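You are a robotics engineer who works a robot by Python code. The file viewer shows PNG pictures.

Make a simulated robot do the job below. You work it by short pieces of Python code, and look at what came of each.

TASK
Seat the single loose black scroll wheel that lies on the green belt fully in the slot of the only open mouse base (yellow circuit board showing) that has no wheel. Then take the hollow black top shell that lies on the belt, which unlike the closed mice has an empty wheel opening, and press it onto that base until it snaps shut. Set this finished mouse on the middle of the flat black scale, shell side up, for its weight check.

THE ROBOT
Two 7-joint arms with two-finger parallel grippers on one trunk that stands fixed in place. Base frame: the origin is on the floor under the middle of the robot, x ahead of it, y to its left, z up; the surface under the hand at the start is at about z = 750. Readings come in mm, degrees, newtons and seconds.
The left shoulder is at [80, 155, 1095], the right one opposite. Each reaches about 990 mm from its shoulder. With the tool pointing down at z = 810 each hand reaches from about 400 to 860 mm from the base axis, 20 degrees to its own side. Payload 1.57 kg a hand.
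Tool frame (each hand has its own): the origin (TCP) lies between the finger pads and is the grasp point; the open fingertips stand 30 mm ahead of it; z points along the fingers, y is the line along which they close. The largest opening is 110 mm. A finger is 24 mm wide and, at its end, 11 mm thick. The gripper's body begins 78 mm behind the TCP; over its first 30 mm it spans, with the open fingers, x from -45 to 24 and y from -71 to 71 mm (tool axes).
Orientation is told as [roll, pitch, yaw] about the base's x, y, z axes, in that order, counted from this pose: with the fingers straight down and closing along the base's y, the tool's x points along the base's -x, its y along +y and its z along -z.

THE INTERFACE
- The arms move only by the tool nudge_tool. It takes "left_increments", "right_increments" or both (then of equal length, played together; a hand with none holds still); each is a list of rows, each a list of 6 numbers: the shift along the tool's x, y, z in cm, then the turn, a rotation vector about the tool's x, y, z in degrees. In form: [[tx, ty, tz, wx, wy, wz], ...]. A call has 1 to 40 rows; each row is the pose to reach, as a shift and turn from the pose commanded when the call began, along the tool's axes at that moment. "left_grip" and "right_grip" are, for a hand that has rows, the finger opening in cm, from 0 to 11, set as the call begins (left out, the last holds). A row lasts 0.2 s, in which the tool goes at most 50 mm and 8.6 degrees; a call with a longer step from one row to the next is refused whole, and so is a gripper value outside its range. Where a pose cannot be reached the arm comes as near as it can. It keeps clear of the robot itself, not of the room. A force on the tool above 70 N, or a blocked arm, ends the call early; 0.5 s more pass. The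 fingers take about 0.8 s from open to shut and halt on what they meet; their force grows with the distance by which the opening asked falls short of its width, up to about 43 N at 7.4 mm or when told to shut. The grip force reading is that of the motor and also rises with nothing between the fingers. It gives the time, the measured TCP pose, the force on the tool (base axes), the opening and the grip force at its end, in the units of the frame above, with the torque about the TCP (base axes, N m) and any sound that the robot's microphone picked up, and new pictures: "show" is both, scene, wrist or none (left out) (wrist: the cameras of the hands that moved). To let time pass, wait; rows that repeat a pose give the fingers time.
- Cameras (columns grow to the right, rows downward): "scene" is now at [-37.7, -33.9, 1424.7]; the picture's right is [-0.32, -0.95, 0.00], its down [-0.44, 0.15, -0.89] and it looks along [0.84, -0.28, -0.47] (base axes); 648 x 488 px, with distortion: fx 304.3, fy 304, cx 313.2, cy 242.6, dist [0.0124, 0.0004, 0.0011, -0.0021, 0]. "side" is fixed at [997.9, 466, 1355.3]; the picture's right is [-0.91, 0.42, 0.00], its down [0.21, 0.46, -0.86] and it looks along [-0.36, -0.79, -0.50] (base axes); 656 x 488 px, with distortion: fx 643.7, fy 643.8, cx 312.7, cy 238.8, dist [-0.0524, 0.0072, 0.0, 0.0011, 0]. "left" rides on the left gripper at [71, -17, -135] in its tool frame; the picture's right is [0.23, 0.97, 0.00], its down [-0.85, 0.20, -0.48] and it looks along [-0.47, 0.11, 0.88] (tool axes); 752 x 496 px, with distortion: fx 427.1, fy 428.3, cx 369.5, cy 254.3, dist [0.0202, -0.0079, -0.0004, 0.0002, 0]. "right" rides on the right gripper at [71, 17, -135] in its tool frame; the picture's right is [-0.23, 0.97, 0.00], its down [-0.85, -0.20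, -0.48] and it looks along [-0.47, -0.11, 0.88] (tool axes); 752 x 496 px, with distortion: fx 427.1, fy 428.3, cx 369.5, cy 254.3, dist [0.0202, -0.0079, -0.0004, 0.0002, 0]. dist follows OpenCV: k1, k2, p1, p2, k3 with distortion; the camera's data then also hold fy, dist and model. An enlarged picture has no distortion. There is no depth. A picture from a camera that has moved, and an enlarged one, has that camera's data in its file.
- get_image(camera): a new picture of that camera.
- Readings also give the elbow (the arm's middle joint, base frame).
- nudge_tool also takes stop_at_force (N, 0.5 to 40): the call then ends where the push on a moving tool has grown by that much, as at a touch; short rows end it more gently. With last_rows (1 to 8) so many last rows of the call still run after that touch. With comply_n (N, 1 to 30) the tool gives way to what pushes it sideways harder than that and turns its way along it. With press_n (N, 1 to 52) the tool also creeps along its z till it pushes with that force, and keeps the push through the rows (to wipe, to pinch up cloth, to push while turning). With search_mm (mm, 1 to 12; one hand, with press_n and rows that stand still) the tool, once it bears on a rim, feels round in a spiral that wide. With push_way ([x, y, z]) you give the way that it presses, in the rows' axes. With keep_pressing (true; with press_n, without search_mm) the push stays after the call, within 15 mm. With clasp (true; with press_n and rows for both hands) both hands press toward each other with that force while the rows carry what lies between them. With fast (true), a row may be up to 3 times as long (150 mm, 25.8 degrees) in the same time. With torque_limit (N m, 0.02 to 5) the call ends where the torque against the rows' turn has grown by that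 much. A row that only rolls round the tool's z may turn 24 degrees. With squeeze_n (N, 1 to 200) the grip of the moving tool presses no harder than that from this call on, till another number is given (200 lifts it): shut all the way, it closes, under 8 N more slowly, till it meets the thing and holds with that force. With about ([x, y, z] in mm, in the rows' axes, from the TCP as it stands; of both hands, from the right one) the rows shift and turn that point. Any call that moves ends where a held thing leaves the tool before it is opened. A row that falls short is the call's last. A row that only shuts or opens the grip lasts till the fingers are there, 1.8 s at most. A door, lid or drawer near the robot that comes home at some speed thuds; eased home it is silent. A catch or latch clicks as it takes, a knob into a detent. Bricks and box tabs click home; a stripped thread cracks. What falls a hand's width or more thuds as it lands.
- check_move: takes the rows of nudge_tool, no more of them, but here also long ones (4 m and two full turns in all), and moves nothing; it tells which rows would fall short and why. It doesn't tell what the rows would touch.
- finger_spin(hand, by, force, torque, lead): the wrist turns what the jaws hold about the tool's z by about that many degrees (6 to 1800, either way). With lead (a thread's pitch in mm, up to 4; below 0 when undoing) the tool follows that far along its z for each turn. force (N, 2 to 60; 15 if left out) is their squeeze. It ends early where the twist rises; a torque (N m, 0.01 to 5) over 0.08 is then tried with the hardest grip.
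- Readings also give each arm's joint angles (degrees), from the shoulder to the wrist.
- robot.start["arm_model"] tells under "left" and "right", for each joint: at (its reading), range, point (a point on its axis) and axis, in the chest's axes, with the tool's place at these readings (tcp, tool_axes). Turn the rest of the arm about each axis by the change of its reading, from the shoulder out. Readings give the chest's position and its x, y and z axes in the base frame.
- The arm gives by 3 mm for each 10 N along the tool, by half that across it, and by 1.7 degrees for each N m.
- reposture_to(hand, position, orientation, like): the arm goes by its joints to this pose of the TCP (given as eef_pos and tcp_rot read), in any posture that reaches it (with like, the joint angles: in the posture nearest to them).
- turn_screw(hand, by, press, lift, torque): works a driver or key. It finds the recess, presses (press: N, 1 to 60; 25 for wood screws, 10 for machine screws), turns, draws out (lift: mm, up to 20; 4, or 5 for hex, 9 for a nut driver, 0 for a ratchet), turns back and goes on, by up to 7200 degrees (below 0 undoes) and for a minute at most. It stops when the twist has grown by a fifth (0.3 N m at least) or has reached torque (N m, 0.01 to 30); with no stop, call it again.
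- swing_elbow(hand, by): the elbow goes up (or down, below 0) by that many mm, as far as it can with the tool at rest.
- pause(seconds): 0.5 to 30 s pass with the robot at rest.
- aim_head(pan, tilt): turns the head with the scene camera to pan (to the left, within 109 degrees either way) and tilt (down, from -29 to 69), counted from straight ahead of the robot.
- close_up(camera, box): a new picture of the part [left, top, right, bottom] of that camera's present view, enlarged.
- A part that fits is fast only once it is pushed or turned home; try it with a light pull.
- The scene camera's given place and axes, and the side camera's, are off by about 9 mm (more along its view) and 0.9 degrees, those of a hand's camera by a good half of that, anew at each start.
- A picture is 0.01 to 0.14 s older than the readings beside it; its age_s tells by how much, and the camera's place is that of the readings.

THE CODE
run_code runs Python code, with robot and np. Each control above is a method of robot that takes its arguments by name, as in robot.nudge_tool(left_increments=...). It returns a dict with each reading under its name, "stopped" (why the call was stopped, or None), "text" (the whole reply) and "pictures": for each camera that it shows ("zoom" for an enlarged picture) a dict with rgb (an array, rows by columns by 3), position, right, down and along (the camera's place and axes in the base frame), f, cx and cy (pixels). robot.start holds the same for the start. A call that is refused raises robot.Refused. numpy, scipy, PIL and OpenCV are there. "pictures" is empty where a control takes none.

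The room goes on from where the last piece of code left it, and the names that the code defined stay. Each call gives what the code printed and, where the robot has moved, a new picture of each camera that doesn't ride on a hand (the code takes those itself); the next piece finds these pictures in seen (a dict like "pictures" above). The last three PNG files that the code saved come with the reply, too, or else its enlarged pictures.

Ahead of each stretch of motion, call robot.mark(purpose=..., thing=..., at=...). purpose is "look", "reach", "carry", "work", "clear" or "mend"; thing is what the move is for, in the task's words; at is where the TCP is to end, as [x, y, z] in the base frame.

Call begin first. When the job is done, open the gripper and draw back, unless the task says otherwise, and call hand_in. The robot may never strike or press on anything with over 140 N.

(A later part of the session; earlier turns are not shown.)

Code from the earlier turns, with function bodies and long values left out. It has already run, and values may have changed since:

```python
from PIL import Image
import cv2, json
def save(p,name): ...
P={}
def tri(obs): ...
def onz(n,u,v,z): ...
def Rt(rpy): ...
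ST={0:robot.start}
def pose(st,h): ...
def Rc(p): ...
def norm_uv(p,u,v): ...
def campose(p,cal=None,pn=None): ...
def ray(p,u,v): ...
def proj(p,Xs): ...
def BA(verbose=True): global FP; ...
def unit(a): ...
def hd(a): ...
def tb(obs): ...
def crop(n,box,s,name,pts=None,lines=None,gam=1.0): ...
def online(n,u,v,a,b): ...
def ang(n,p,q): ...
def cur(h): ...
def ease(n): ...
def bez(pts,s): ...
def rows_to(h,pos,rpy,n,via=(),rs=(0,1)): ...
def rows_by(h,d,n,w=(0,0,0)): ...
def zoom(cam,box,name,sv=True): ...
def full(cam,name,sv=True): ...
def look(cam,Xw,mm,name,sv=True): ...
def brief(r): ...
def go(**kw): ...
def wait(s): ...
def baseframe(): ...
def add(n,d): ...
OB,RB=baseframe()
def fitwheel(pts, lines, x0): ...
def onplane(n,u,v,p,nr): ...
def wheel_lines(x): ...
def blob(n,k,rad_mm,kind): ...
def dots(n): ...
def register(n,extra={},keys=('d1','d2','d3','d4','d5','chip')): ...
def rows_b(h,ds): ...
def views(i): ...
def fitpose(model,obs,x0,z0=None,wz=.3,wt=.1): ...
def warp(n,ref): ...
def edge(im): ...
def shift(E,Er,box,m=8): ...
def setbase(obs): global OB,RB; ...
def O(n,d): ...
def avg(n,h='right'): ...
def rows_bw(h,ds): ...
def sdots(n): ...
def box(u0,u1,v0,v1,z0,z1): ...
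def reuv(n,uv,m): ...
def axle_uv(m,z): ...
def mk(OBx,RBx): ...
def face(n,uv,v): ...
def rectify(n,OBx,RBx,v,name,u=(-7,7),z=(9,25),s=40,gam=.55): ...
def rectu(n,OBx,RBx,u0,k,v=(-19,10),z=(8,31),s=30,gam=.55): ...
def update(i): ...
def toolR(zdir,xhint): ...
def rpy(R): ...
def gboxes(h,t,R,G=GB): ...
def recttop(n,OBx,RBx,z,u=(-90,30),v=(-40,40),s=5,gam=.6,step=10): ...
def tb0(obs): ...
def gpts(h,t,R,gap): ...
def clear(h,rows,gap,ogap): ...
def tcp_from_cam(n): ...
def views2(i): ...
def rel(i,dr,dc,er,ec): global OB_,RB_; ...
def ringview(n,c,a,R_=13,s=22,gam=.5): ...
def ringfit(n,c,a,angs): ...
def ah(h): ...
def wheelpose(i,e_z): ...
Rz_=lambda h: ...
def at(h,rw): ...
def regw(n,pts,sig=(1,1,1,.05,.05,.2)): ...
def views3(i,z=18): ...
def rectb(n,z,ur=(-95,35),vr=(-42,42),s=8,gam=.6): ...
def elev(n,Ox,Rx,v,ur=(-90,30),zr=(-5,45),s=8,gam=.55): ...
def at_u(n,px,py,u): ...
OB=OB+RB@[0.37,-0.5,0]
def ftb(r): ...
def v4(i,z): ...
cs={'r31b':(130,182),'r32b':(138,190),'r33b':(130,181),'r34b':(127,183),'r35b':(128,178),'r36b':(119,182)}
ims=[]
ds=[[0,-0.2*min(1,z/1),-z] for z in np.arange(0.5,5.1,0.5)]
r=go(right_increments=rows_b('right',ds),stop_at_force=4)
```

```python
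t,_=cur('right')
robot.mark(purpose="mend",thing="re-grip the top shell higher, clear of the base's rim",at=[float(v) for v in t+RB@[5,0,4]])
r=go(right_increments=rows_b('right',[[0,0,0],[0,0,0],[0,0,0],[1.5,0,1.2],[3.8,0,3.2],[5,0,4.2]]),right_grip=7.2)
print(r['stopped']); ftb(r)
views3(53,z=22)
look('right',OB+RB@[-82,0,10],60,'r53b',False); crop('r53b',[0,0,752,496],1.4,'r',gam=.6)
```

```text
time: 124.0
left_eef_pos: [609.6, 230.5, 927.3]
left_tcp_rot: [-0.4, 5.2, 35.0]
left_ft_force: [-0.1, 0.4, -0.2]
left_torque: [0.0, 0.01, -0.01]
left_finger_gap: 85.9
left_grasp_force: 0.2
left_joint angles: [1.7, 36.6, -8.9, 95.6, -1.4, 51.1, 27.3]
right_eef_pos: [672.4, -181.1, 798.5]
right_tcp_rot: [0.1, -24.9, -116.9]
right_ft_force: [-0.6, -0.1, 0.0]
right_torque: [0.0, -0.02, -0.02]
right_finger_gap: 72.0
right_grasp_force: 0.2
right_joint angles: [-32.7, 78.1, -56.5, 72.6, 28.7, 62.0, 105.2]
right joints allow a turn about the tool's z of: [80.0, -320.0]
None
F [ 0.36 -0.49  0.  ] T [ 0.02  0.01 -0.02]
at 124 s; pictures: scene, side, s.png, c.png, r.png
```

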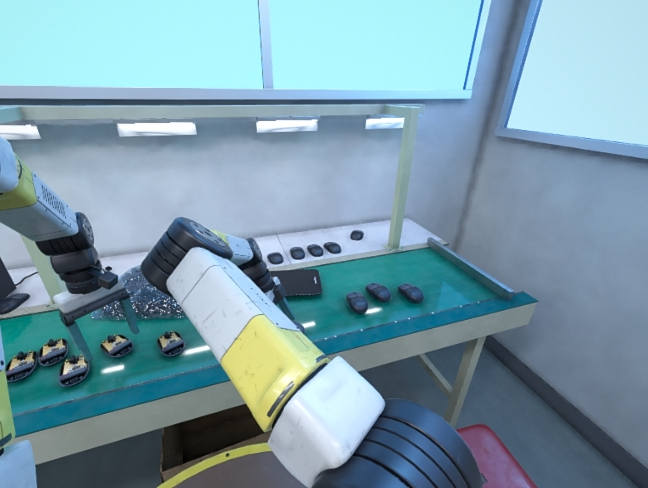

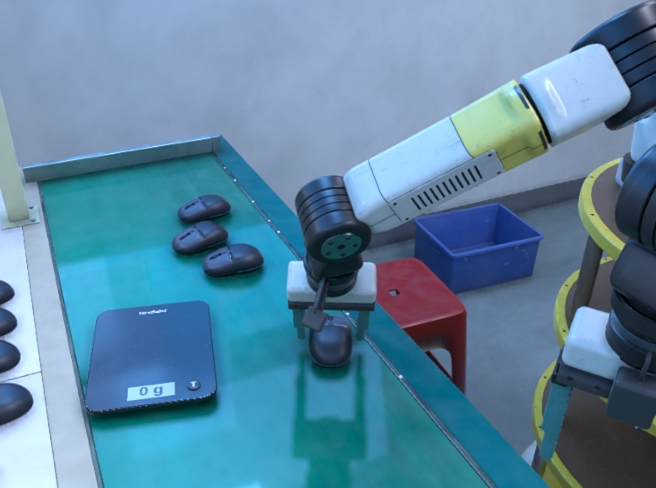

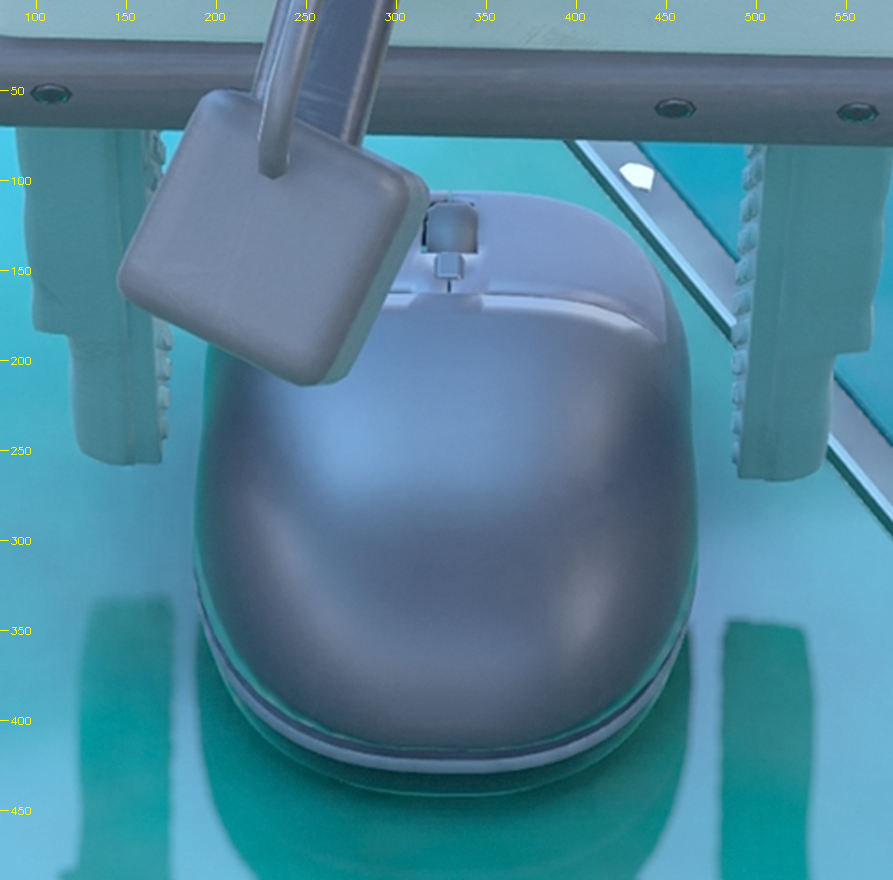

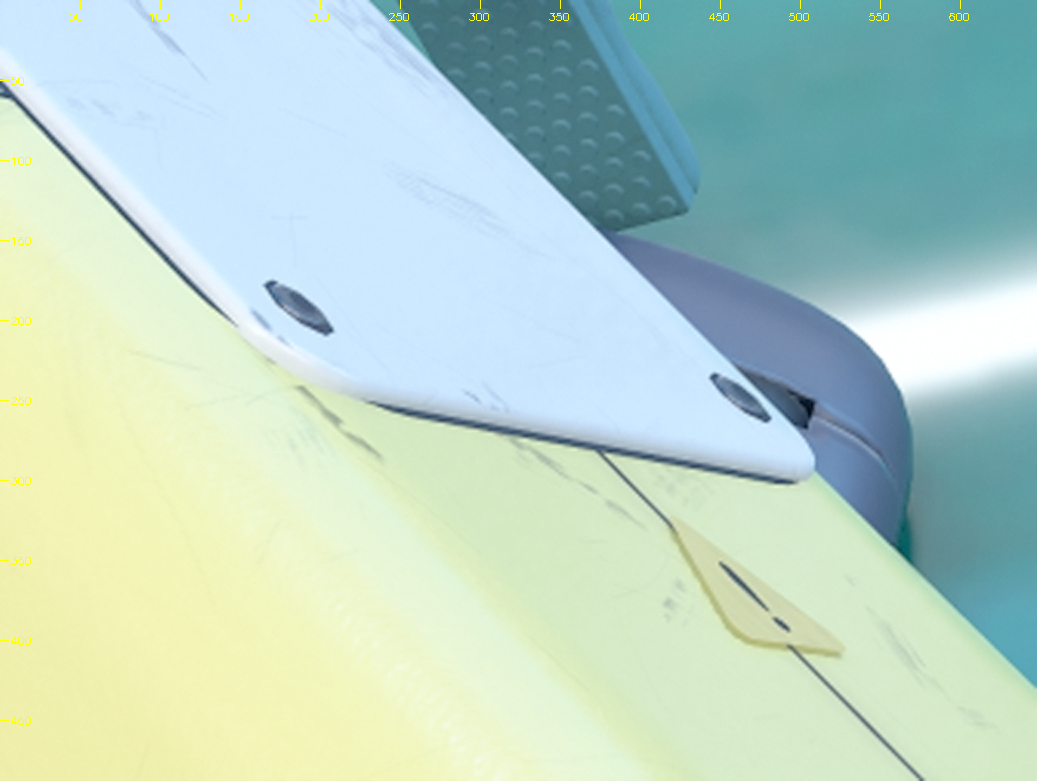

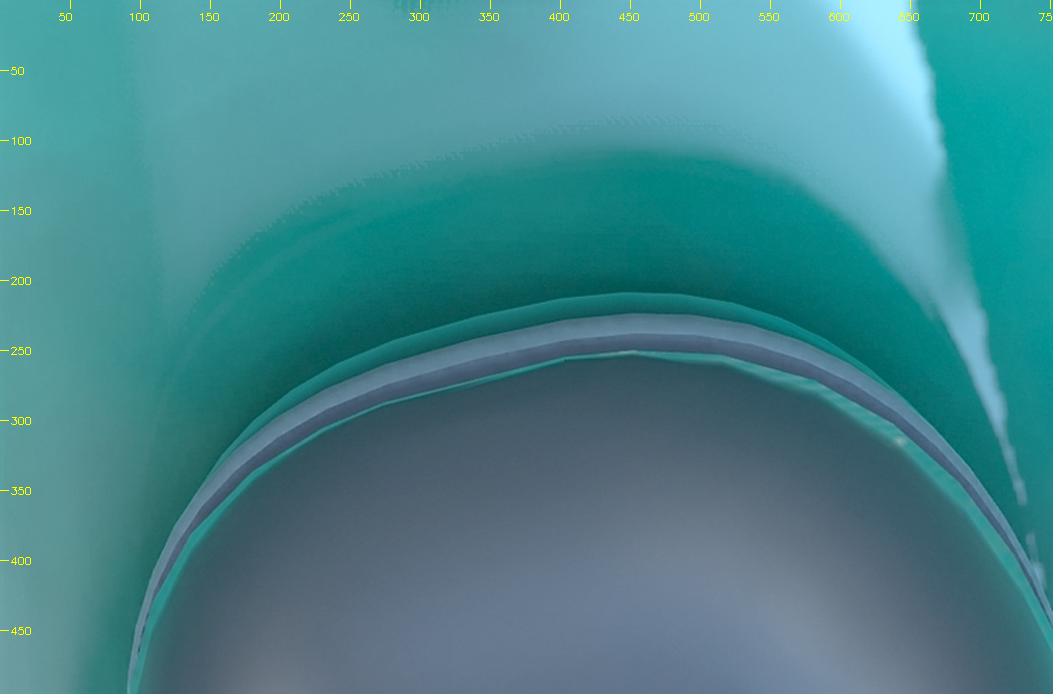

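```python
r=go(right_increments=rows_b('right',[[0,0,-0.6]]+[[0,0,-1.0]]*5),right_grip=0)
print(r['stopped']); ftb(r)
views3(54,z=22)
look('right',OB+RB@[-82,0,10],60,'r54b',False); crop('r54b',[0,0,752,496],1.4,'c',gam=.6)
```

```text
time: 125.8
left_eef_pos: [609.6, 230.5, 927.3]
left_tcp_rot: [-0.4, 5.2, 35.0]
left_ft_force: [-0.2, 0.3, -0.8]
left_mean force: [-0.24, -0.12, 0.26]
left_torque: [-0.01, 0.0, -0.01]
left_finger_gap: 85.9
left_grasp_force: 0.1
left_joint angles: [1.7, 36.6, -8.9, 95.6, -1.4, 51.1, 27.3]
right_eef_pos: [672.9, -180.1, 796.7]
right_tcp_rot: [0.0, -25.1, -116.7]
right_ft_force: [0.0, 0.0, -0.2]
right_mean force: [-0.08, 0.24, 0.24]
right_torque: [0.01, -0.03, 0.01]
right_finger_gap: 62.2
right_grasp_force: 43.0
right_joint angles: [-32.6, 78.4, -56.5, 72.1, 28.6, 62.3, 105.4]
right joints allow a turn about the tool's z of: [80.0, -320.0]
None
F [-0.18 -0.18  0.24] T [0.02 0.02 0.01]
at 126 s; pictures: scene, side, r.png, s.png, c.png
```

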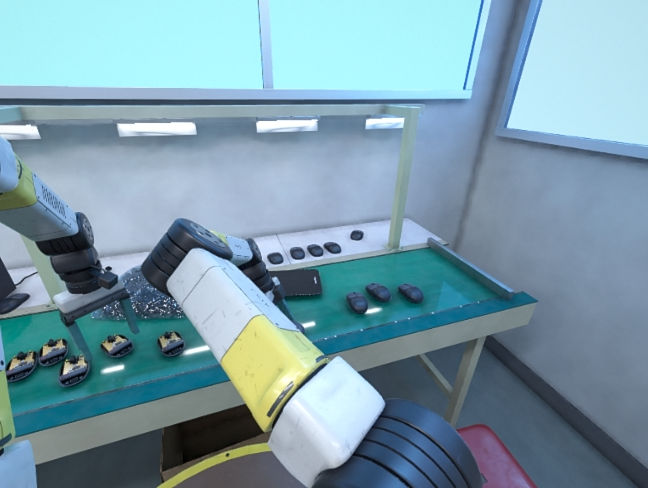

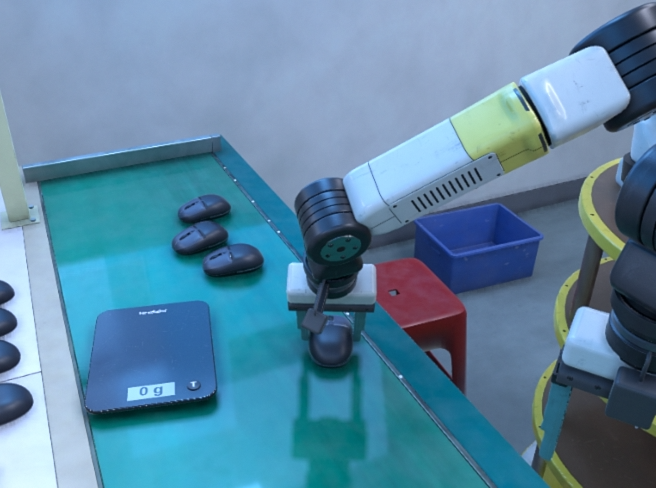

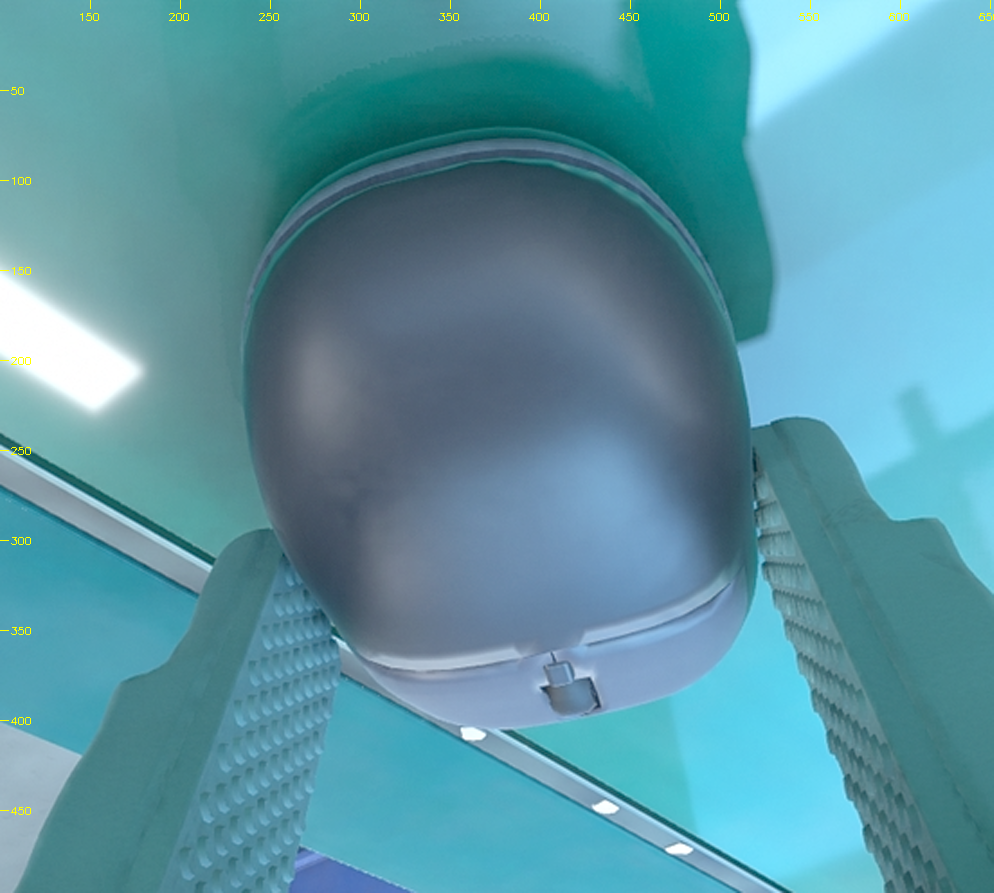

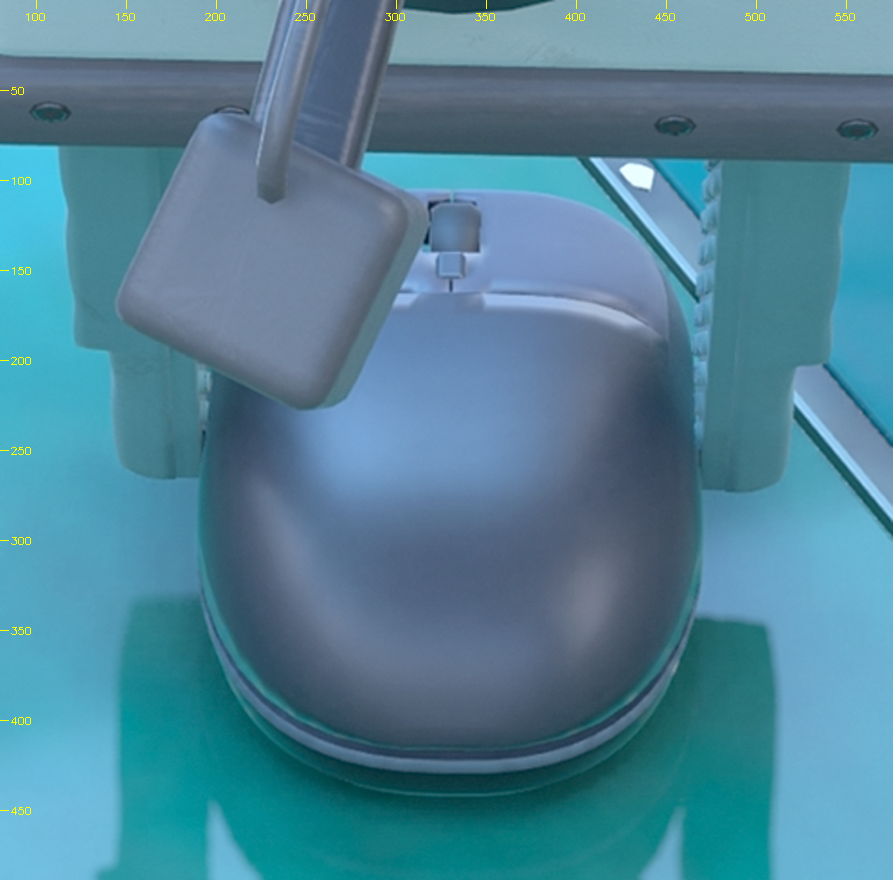

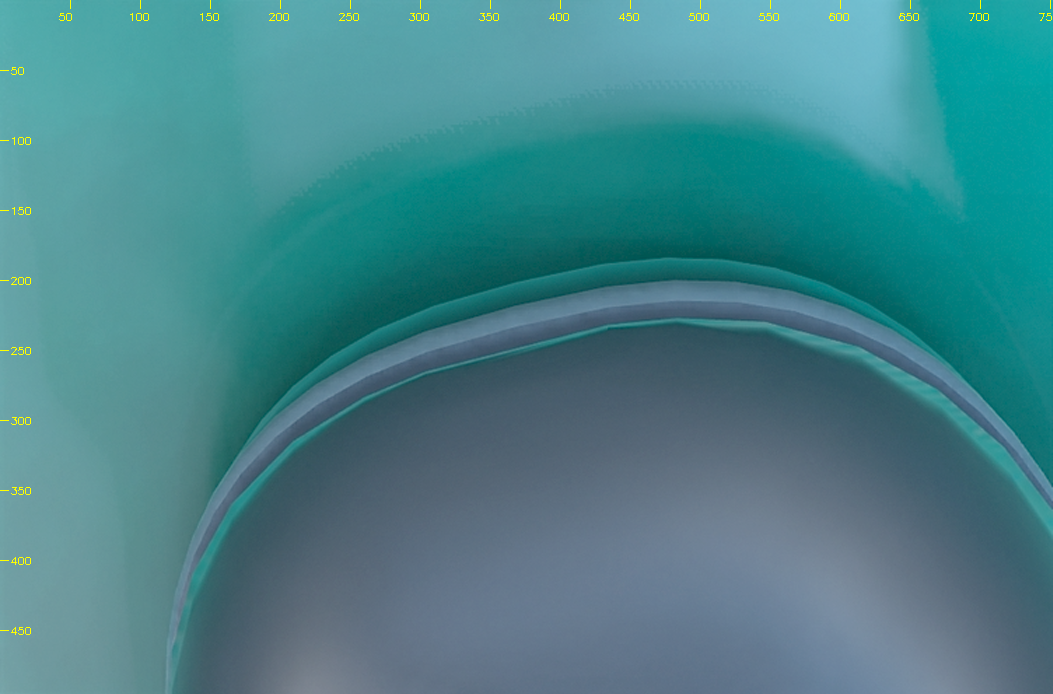

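```python
t,_=cur('right')
robot.mark(purpose="work",thing="press the top shell onto the base until it snaps",at=[float(v) for v in t+[0,0,-1.5]])
ds=[[2.2*s,-1.8*s,-20.0*s,0,0.3*s,0] for s in np.linspace(.1,1,10)]
ds+=[ds[-1]]*3
r=go(right_increments=rows_bw('right',ds))
print(r['text'].split('head pan')[1], r['stopped']); ftb(r)
views3(55,z=22)
look('right',OB+RB@[-82,0,10],60,'r55b',False); crop('r55b',[0,0,752,496],1.4,'c',gam=.6)
```

```text
time: 128.5
left_eef_pos: [609.3, 230.9, 927.4]
left_tcp_rot: [-0.4, 5.2, 35.0]
left_ft_force: [0.3, 0.4, 0.0]
left_mean force: [-0.01, 0.38, 0.25]
left_torque: [0.02, 0.0, -0.03]
left_finger_gap: 85.9
left_grasp_force: 0.1
left_joint angles: [1.7, 36.9, -8.9, 95.1, -1.4, 51.3, 27.3]
right_eef_pos: [673.8, -179.8, 794.9]
right_tcp_rot: [0.3, -24.9, -116.8]
right_ft_force: [-3.7, 2.6, 43.5]
right_mean force: [-2.89, 2.28, 42.41]
right_torque: [0.01, 0.18, -0.03]
right_finger_gap: 62.2
right_grasp_force: 42.7
right_joint angles: [-32.3, 78.6, -56.2, 71.8, 28.6, 61.9, 105.4]
right joints allow a turn about the tool's z of: [80.0, -330.0]
heard: snap
, tilt: [-18.6, 27.5]
heard: snap None
F [-0.72 -3.61 42.41] T [-0.16 -0.07 -0.03]
at 129 s; pictures: scene, side, r.png, s.png, c.png
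```

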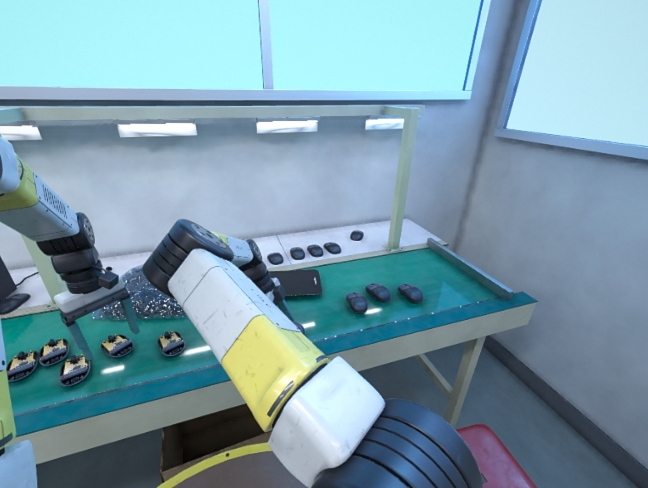

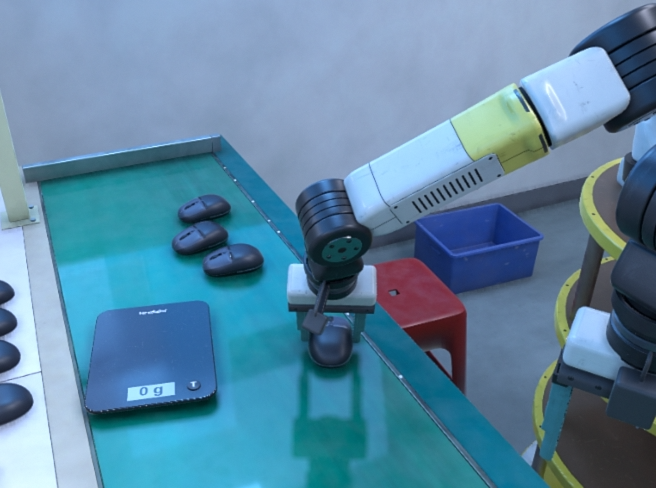

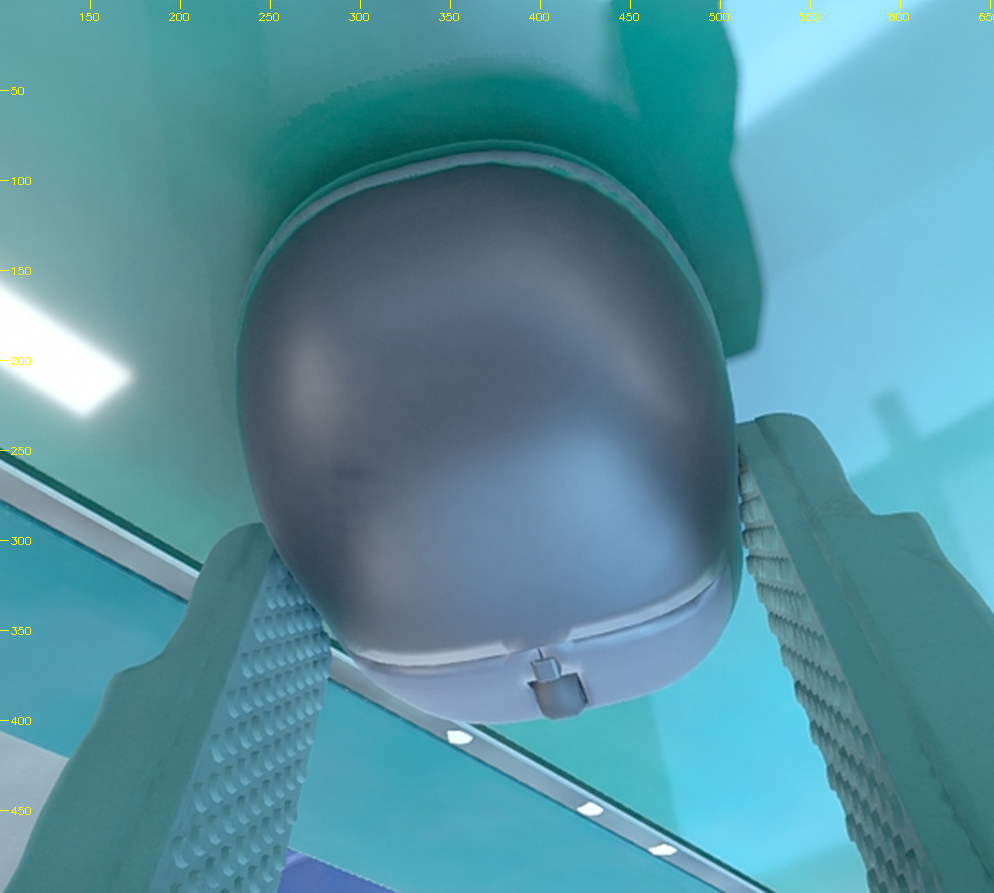

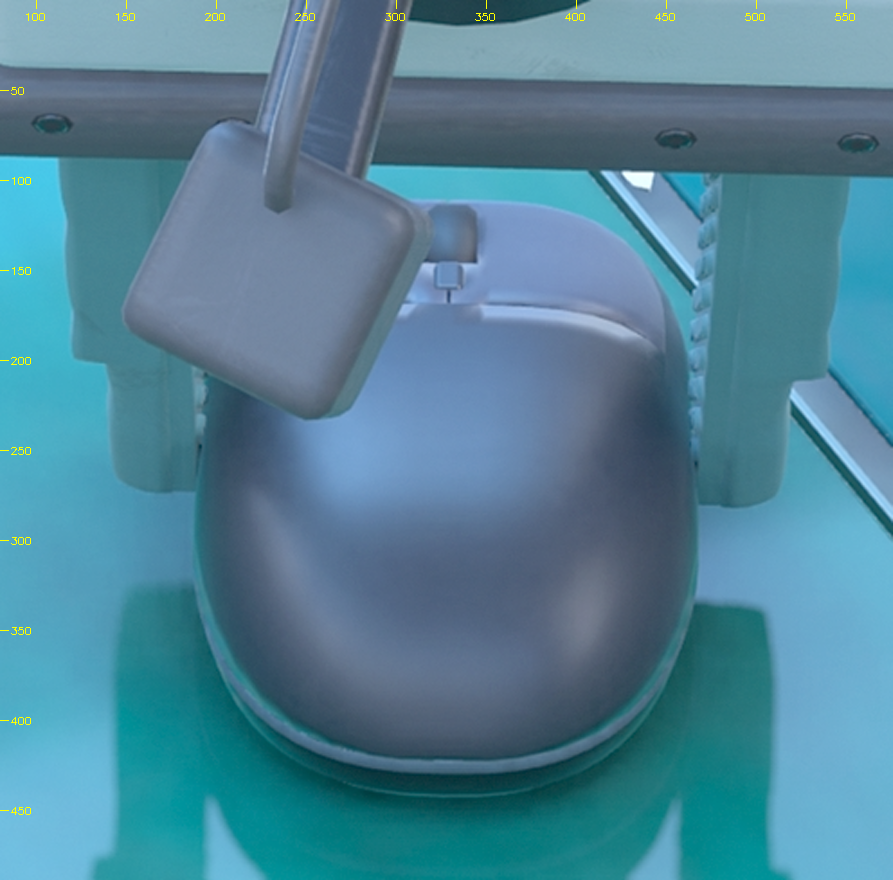

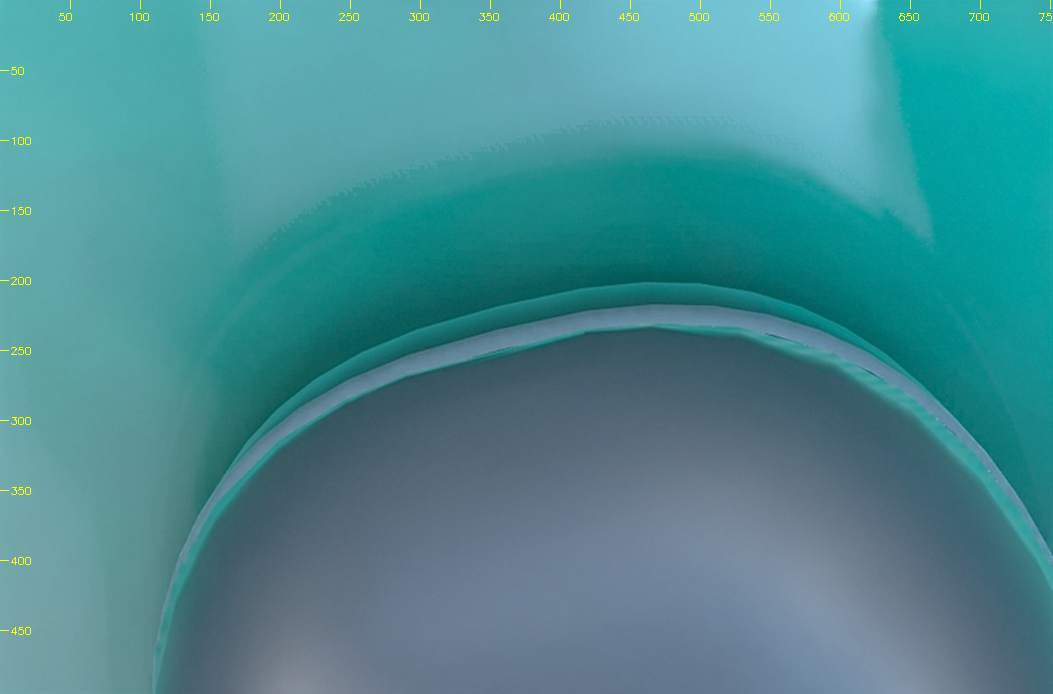

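```python
print([(k,[l for l in s['text'].split('\n') if 'heard' in l]) for k,s in ST.items() if 'heard' in s.get('text','')])
t,_=cur('right')
robot.mark(purpose="work",thing="light pull on the shell to check the snap",at=[float(v) for v in t+[0,0,14]])
ds=[[-2.2*min(1,z/18.5),1.8*min(1,z/18.5),z] for z in [3,8,13,18,23,28,31,32]]
r=go(right_increments=rows_b('right',ds))
print(r['text'].split('head pan')[1], r['stopped']); ftb(r)
views3(56,z=32)
look('right',OB+RB@[-82,0,24],60,'r56b',False); crop('r56b',[0,0,752,496],1.4,'r',gam=.6)
```

```text
[(54, ['heard: snap'])]
time: 130.4
left_eef_pos: [609.5, 230.5, 927.3]
left_tcp_rot: [-0.4, 5.2, 35.0]
left_ft_force: [0.2, -0.7, 0.4]
left_torque: [0.01, -0.02, 0.01]
left_finger_gap: 85.9
left_grasp_force: 0.0
left_joint angles: [1.7, 36.6, -8.9, 95.6, -1.4, 51.1, 27.3]
right_eef_pos: [673.4, -181.5, 809.2]
right_tcp_rot: [0.0, -24.6, -116.8]
right_ft_force: [-0.7, 0.8, -1.3]
right_torque: [0.02, 0.0, -0.01]
right_finger_gap: 62.0
right_grasp_force: 42.8
right_joint angles: [-32.8, 76.8, -56.5, 73.0, 28.1, 62.3, 104.9]
right joints allow a turn about the tool's z of: [80.0, -320.0]
, tilt: [-18.6, 27.5] None
F [-0.39 -0.99 -1.3 ] T [-0.01  0.02 -0.01]
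at 130 s; pictures: scene, side, s.png, c.png, r.png
```

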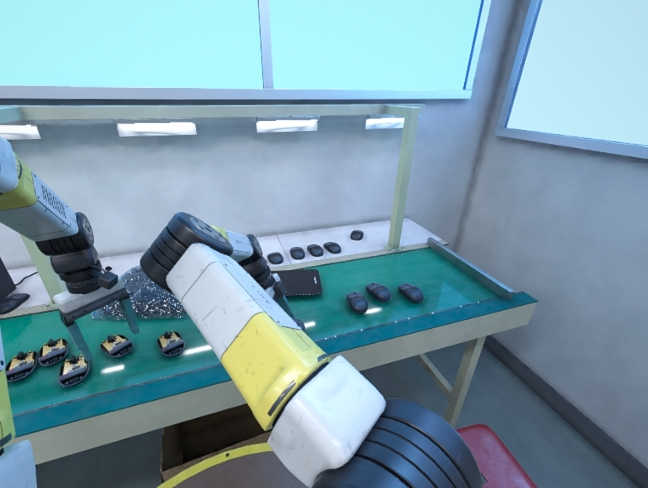

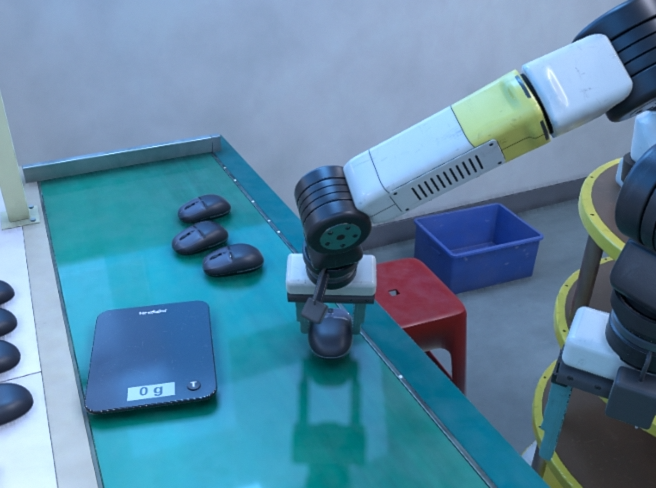

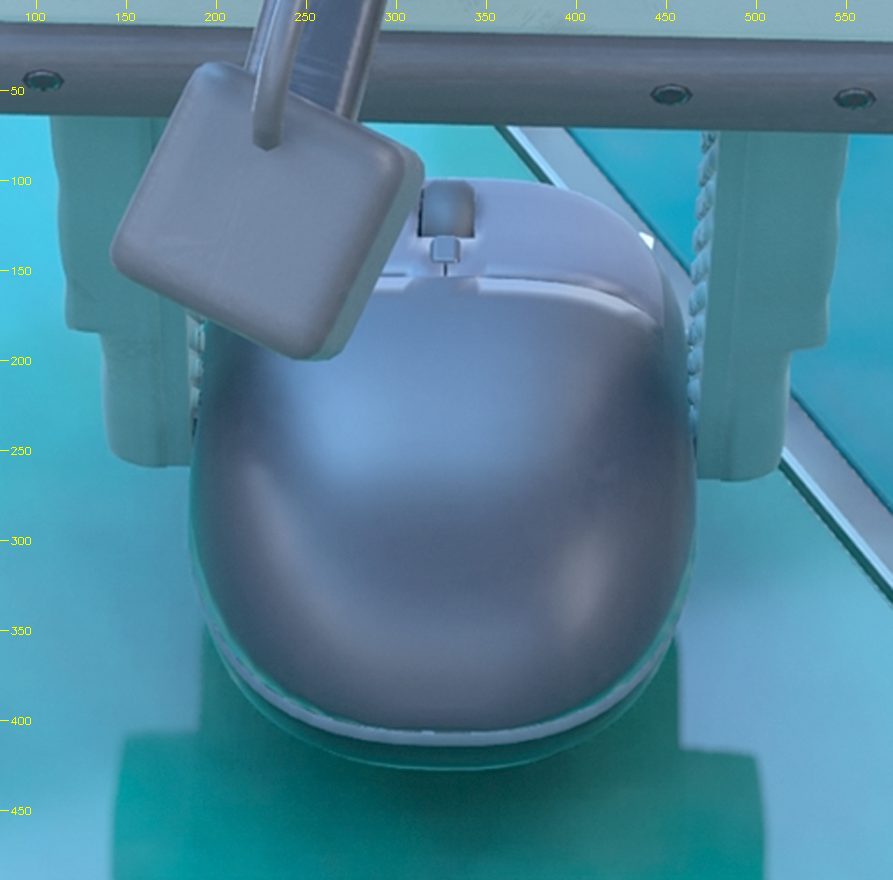

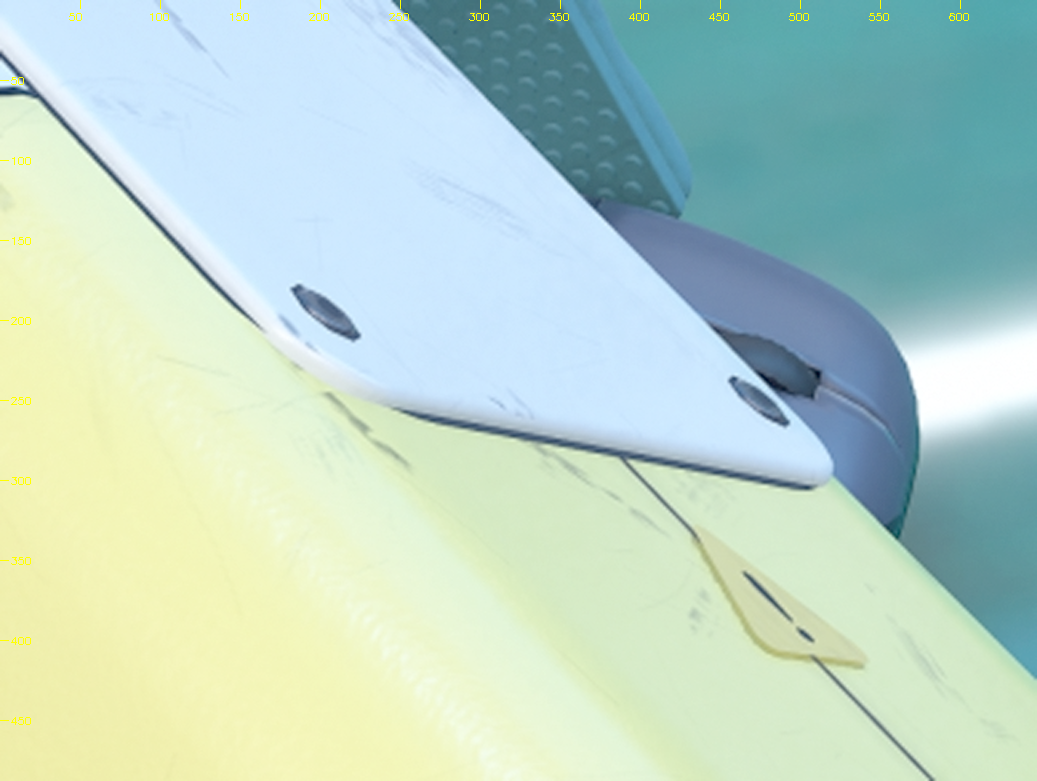

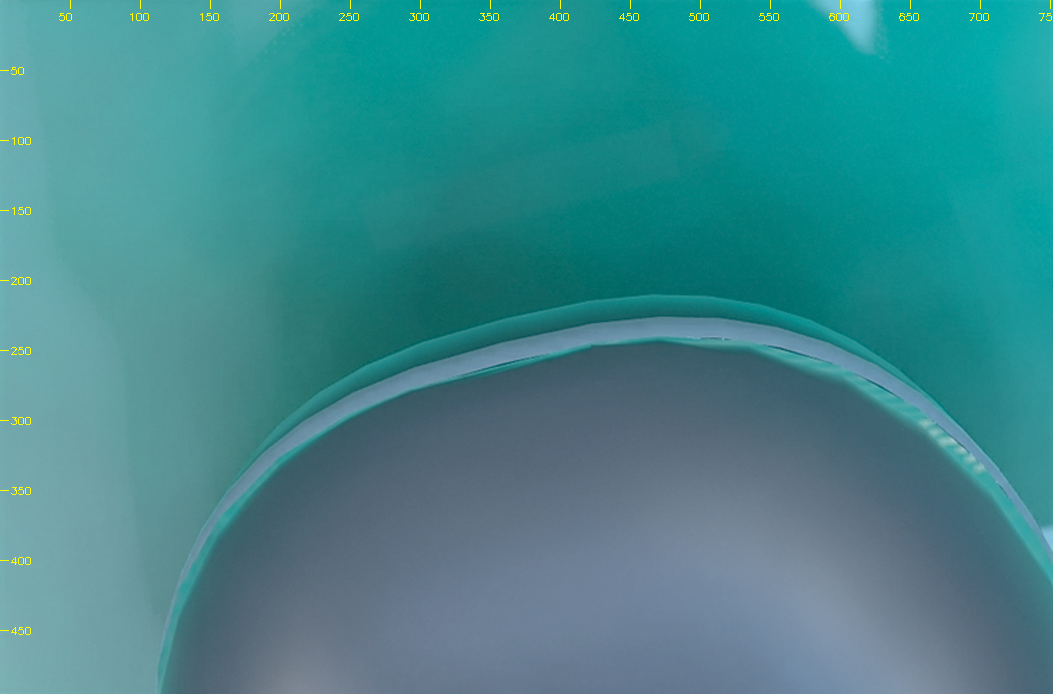

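```python
full('left','l56')
crop('s39w',[215,60,505,330],3.5,'a',gam=.5)
t,R=cur('right')
# mouse frame in the tool (mouse lay flat at the press)
tp=np.array(ST[54]['right_eef_pos']); Rp=Rt(ST[54]['right_tcp_rot']); tgm=(tp-(OB+RB@[0,-0.4,0]))@RB; Rgm=RB.T@Rt([0.05,-24.85,-116.85]); print(tgm)
SC=np.array([912.7,-265.35,767.85]); RM=Rz_(-13); OM=SC+RM@[29.3,0,0]; TT=OM+RM@tgm; RT=RM@Rgm
rows=rows_to('right',TT+[0,0,12],RT,24,via=[t+[0,0,55],TT+[-20,5,50]],rs=(0.04,0.95))
print(TT, np.abs(np.diff(np.array(rows),axis=0)).max(0), np.linalg.norm(np.diff(np.array(rows)[:,3:],axis=0),axis=1).max())
print(robot.check_move(right_increments=rows)['text'])
for rw in rows[::2]:
    p,Rr=at('right',rw); Rm=Rr@Rgm.T; print(p, 'bottom centre',p+Rm@(np.array([-29.3,0,0])-tgm), round(hd(Rm[:,0])))
```

```text
[-37.54  -0.7   46.04]
[ 904.52 -264.18  813.89] [0.31 2.19 0.53 2.98 0.01 6.48] 7.129823896420611
every row is in reach
[ 673.42 -181.51  810.03] bottom centre [ 670.35 -188.97  763.96] -117
[ 674.54 -181.92  815.98] bottom centre [ 671.81 -189.51  769.91] -114
[ 680.8  -184.22  825.64] bottom centre [ 679.   -192.09  779.57] -108
[ 696.67 -190.04  836.26] bottom centre [ 696.3  -198.13  790.19] -98
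[ 724.06 -200.07  845.35] bottom centre [ 725.47 -208.06  799.29] -85
[ 760.99 -213.53  851.11] bottom centre [ 764.28 -220.98  805.05] -71
[ 802.16 -228.46  852.65] bottom centre [ 807.2  -234.89  806.59] -57
[ 840.87 -242.37  850.08] bottom centre [ 847.32 -247.45  804.03] -43
[ 871.44 -253.18  844.39] bottom centre [ 878.84 -256.81  798.35] -31
[ 891.15 -259.97  837.22] bottom centre [ 899.06 -262.3   791.18] -21
[ 900.91 -263.14  830.58] bottom centre [ 909.05 -264.6   784.54] -15
[ 904.2  -264.1   826.46] bottom centre [ 912.38 -265.27  780.42] -13
at 130 s; pictures: scene, side, l56.png, a.png
```

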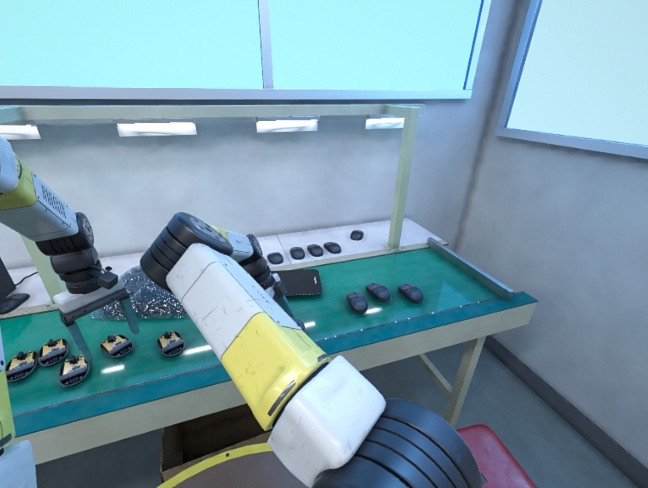

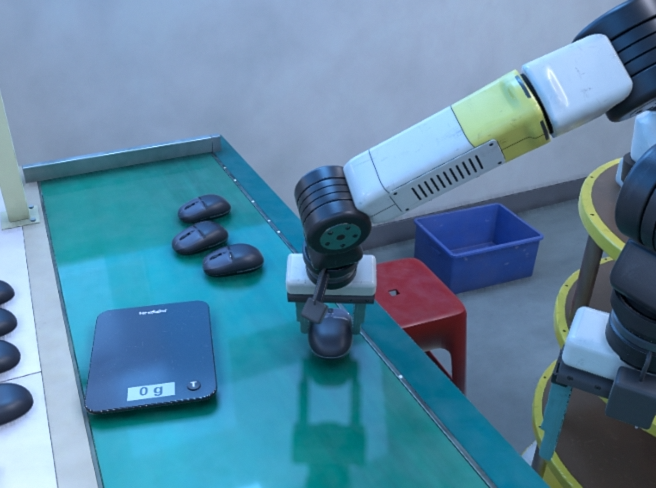

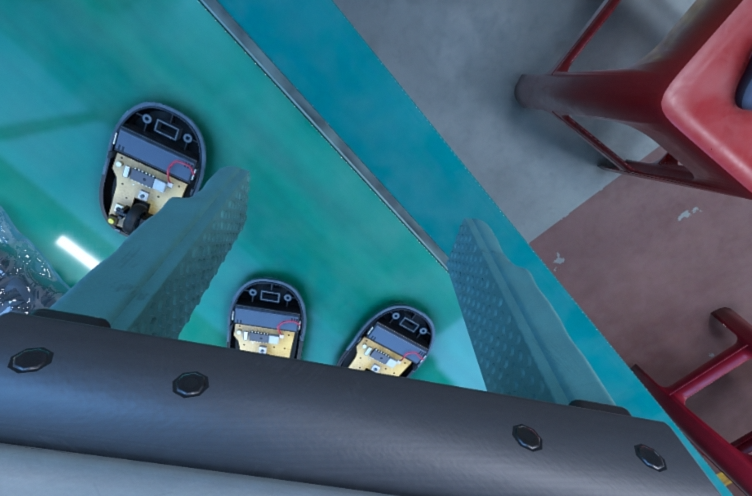

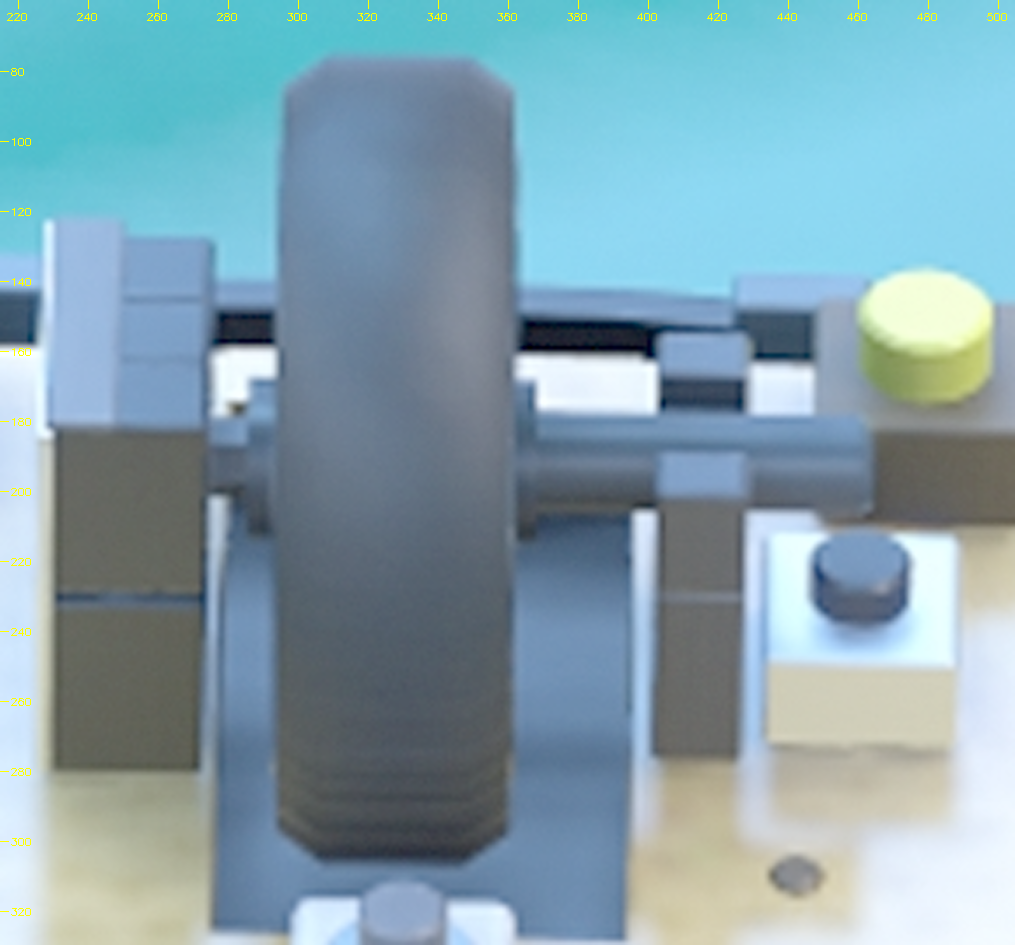

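```python
OB1=OB-RB@[0.37,-0.5,0]
for n,o in [('r38','a'),('r39','b'),('c39','c')]:
    q=proj(P[n],OB1+RB@[0,-4,18])[0]; q2=proj(P[n],OB1+RB@[20,-4,18])[0]; w=int(np.linalg.norm(q2-q)); H,W=P[n]['rgb'].shape[:2]
    box=[max(0,int(q[0]-w)),max(0,int(q[1]-w)),min(W,int(q[0]+w)),min(H,int(q[1]+w))]; print(n,box)
    crop(n,box,900/(2*w),o,gam=.5)
```

```text
r38 [101, 67, 477, 443]
r39 [102, 194, 318, 410]
c39 [373, 147, 557, 331]
at 130 s; pictures: a.png, b.png, c.png
```

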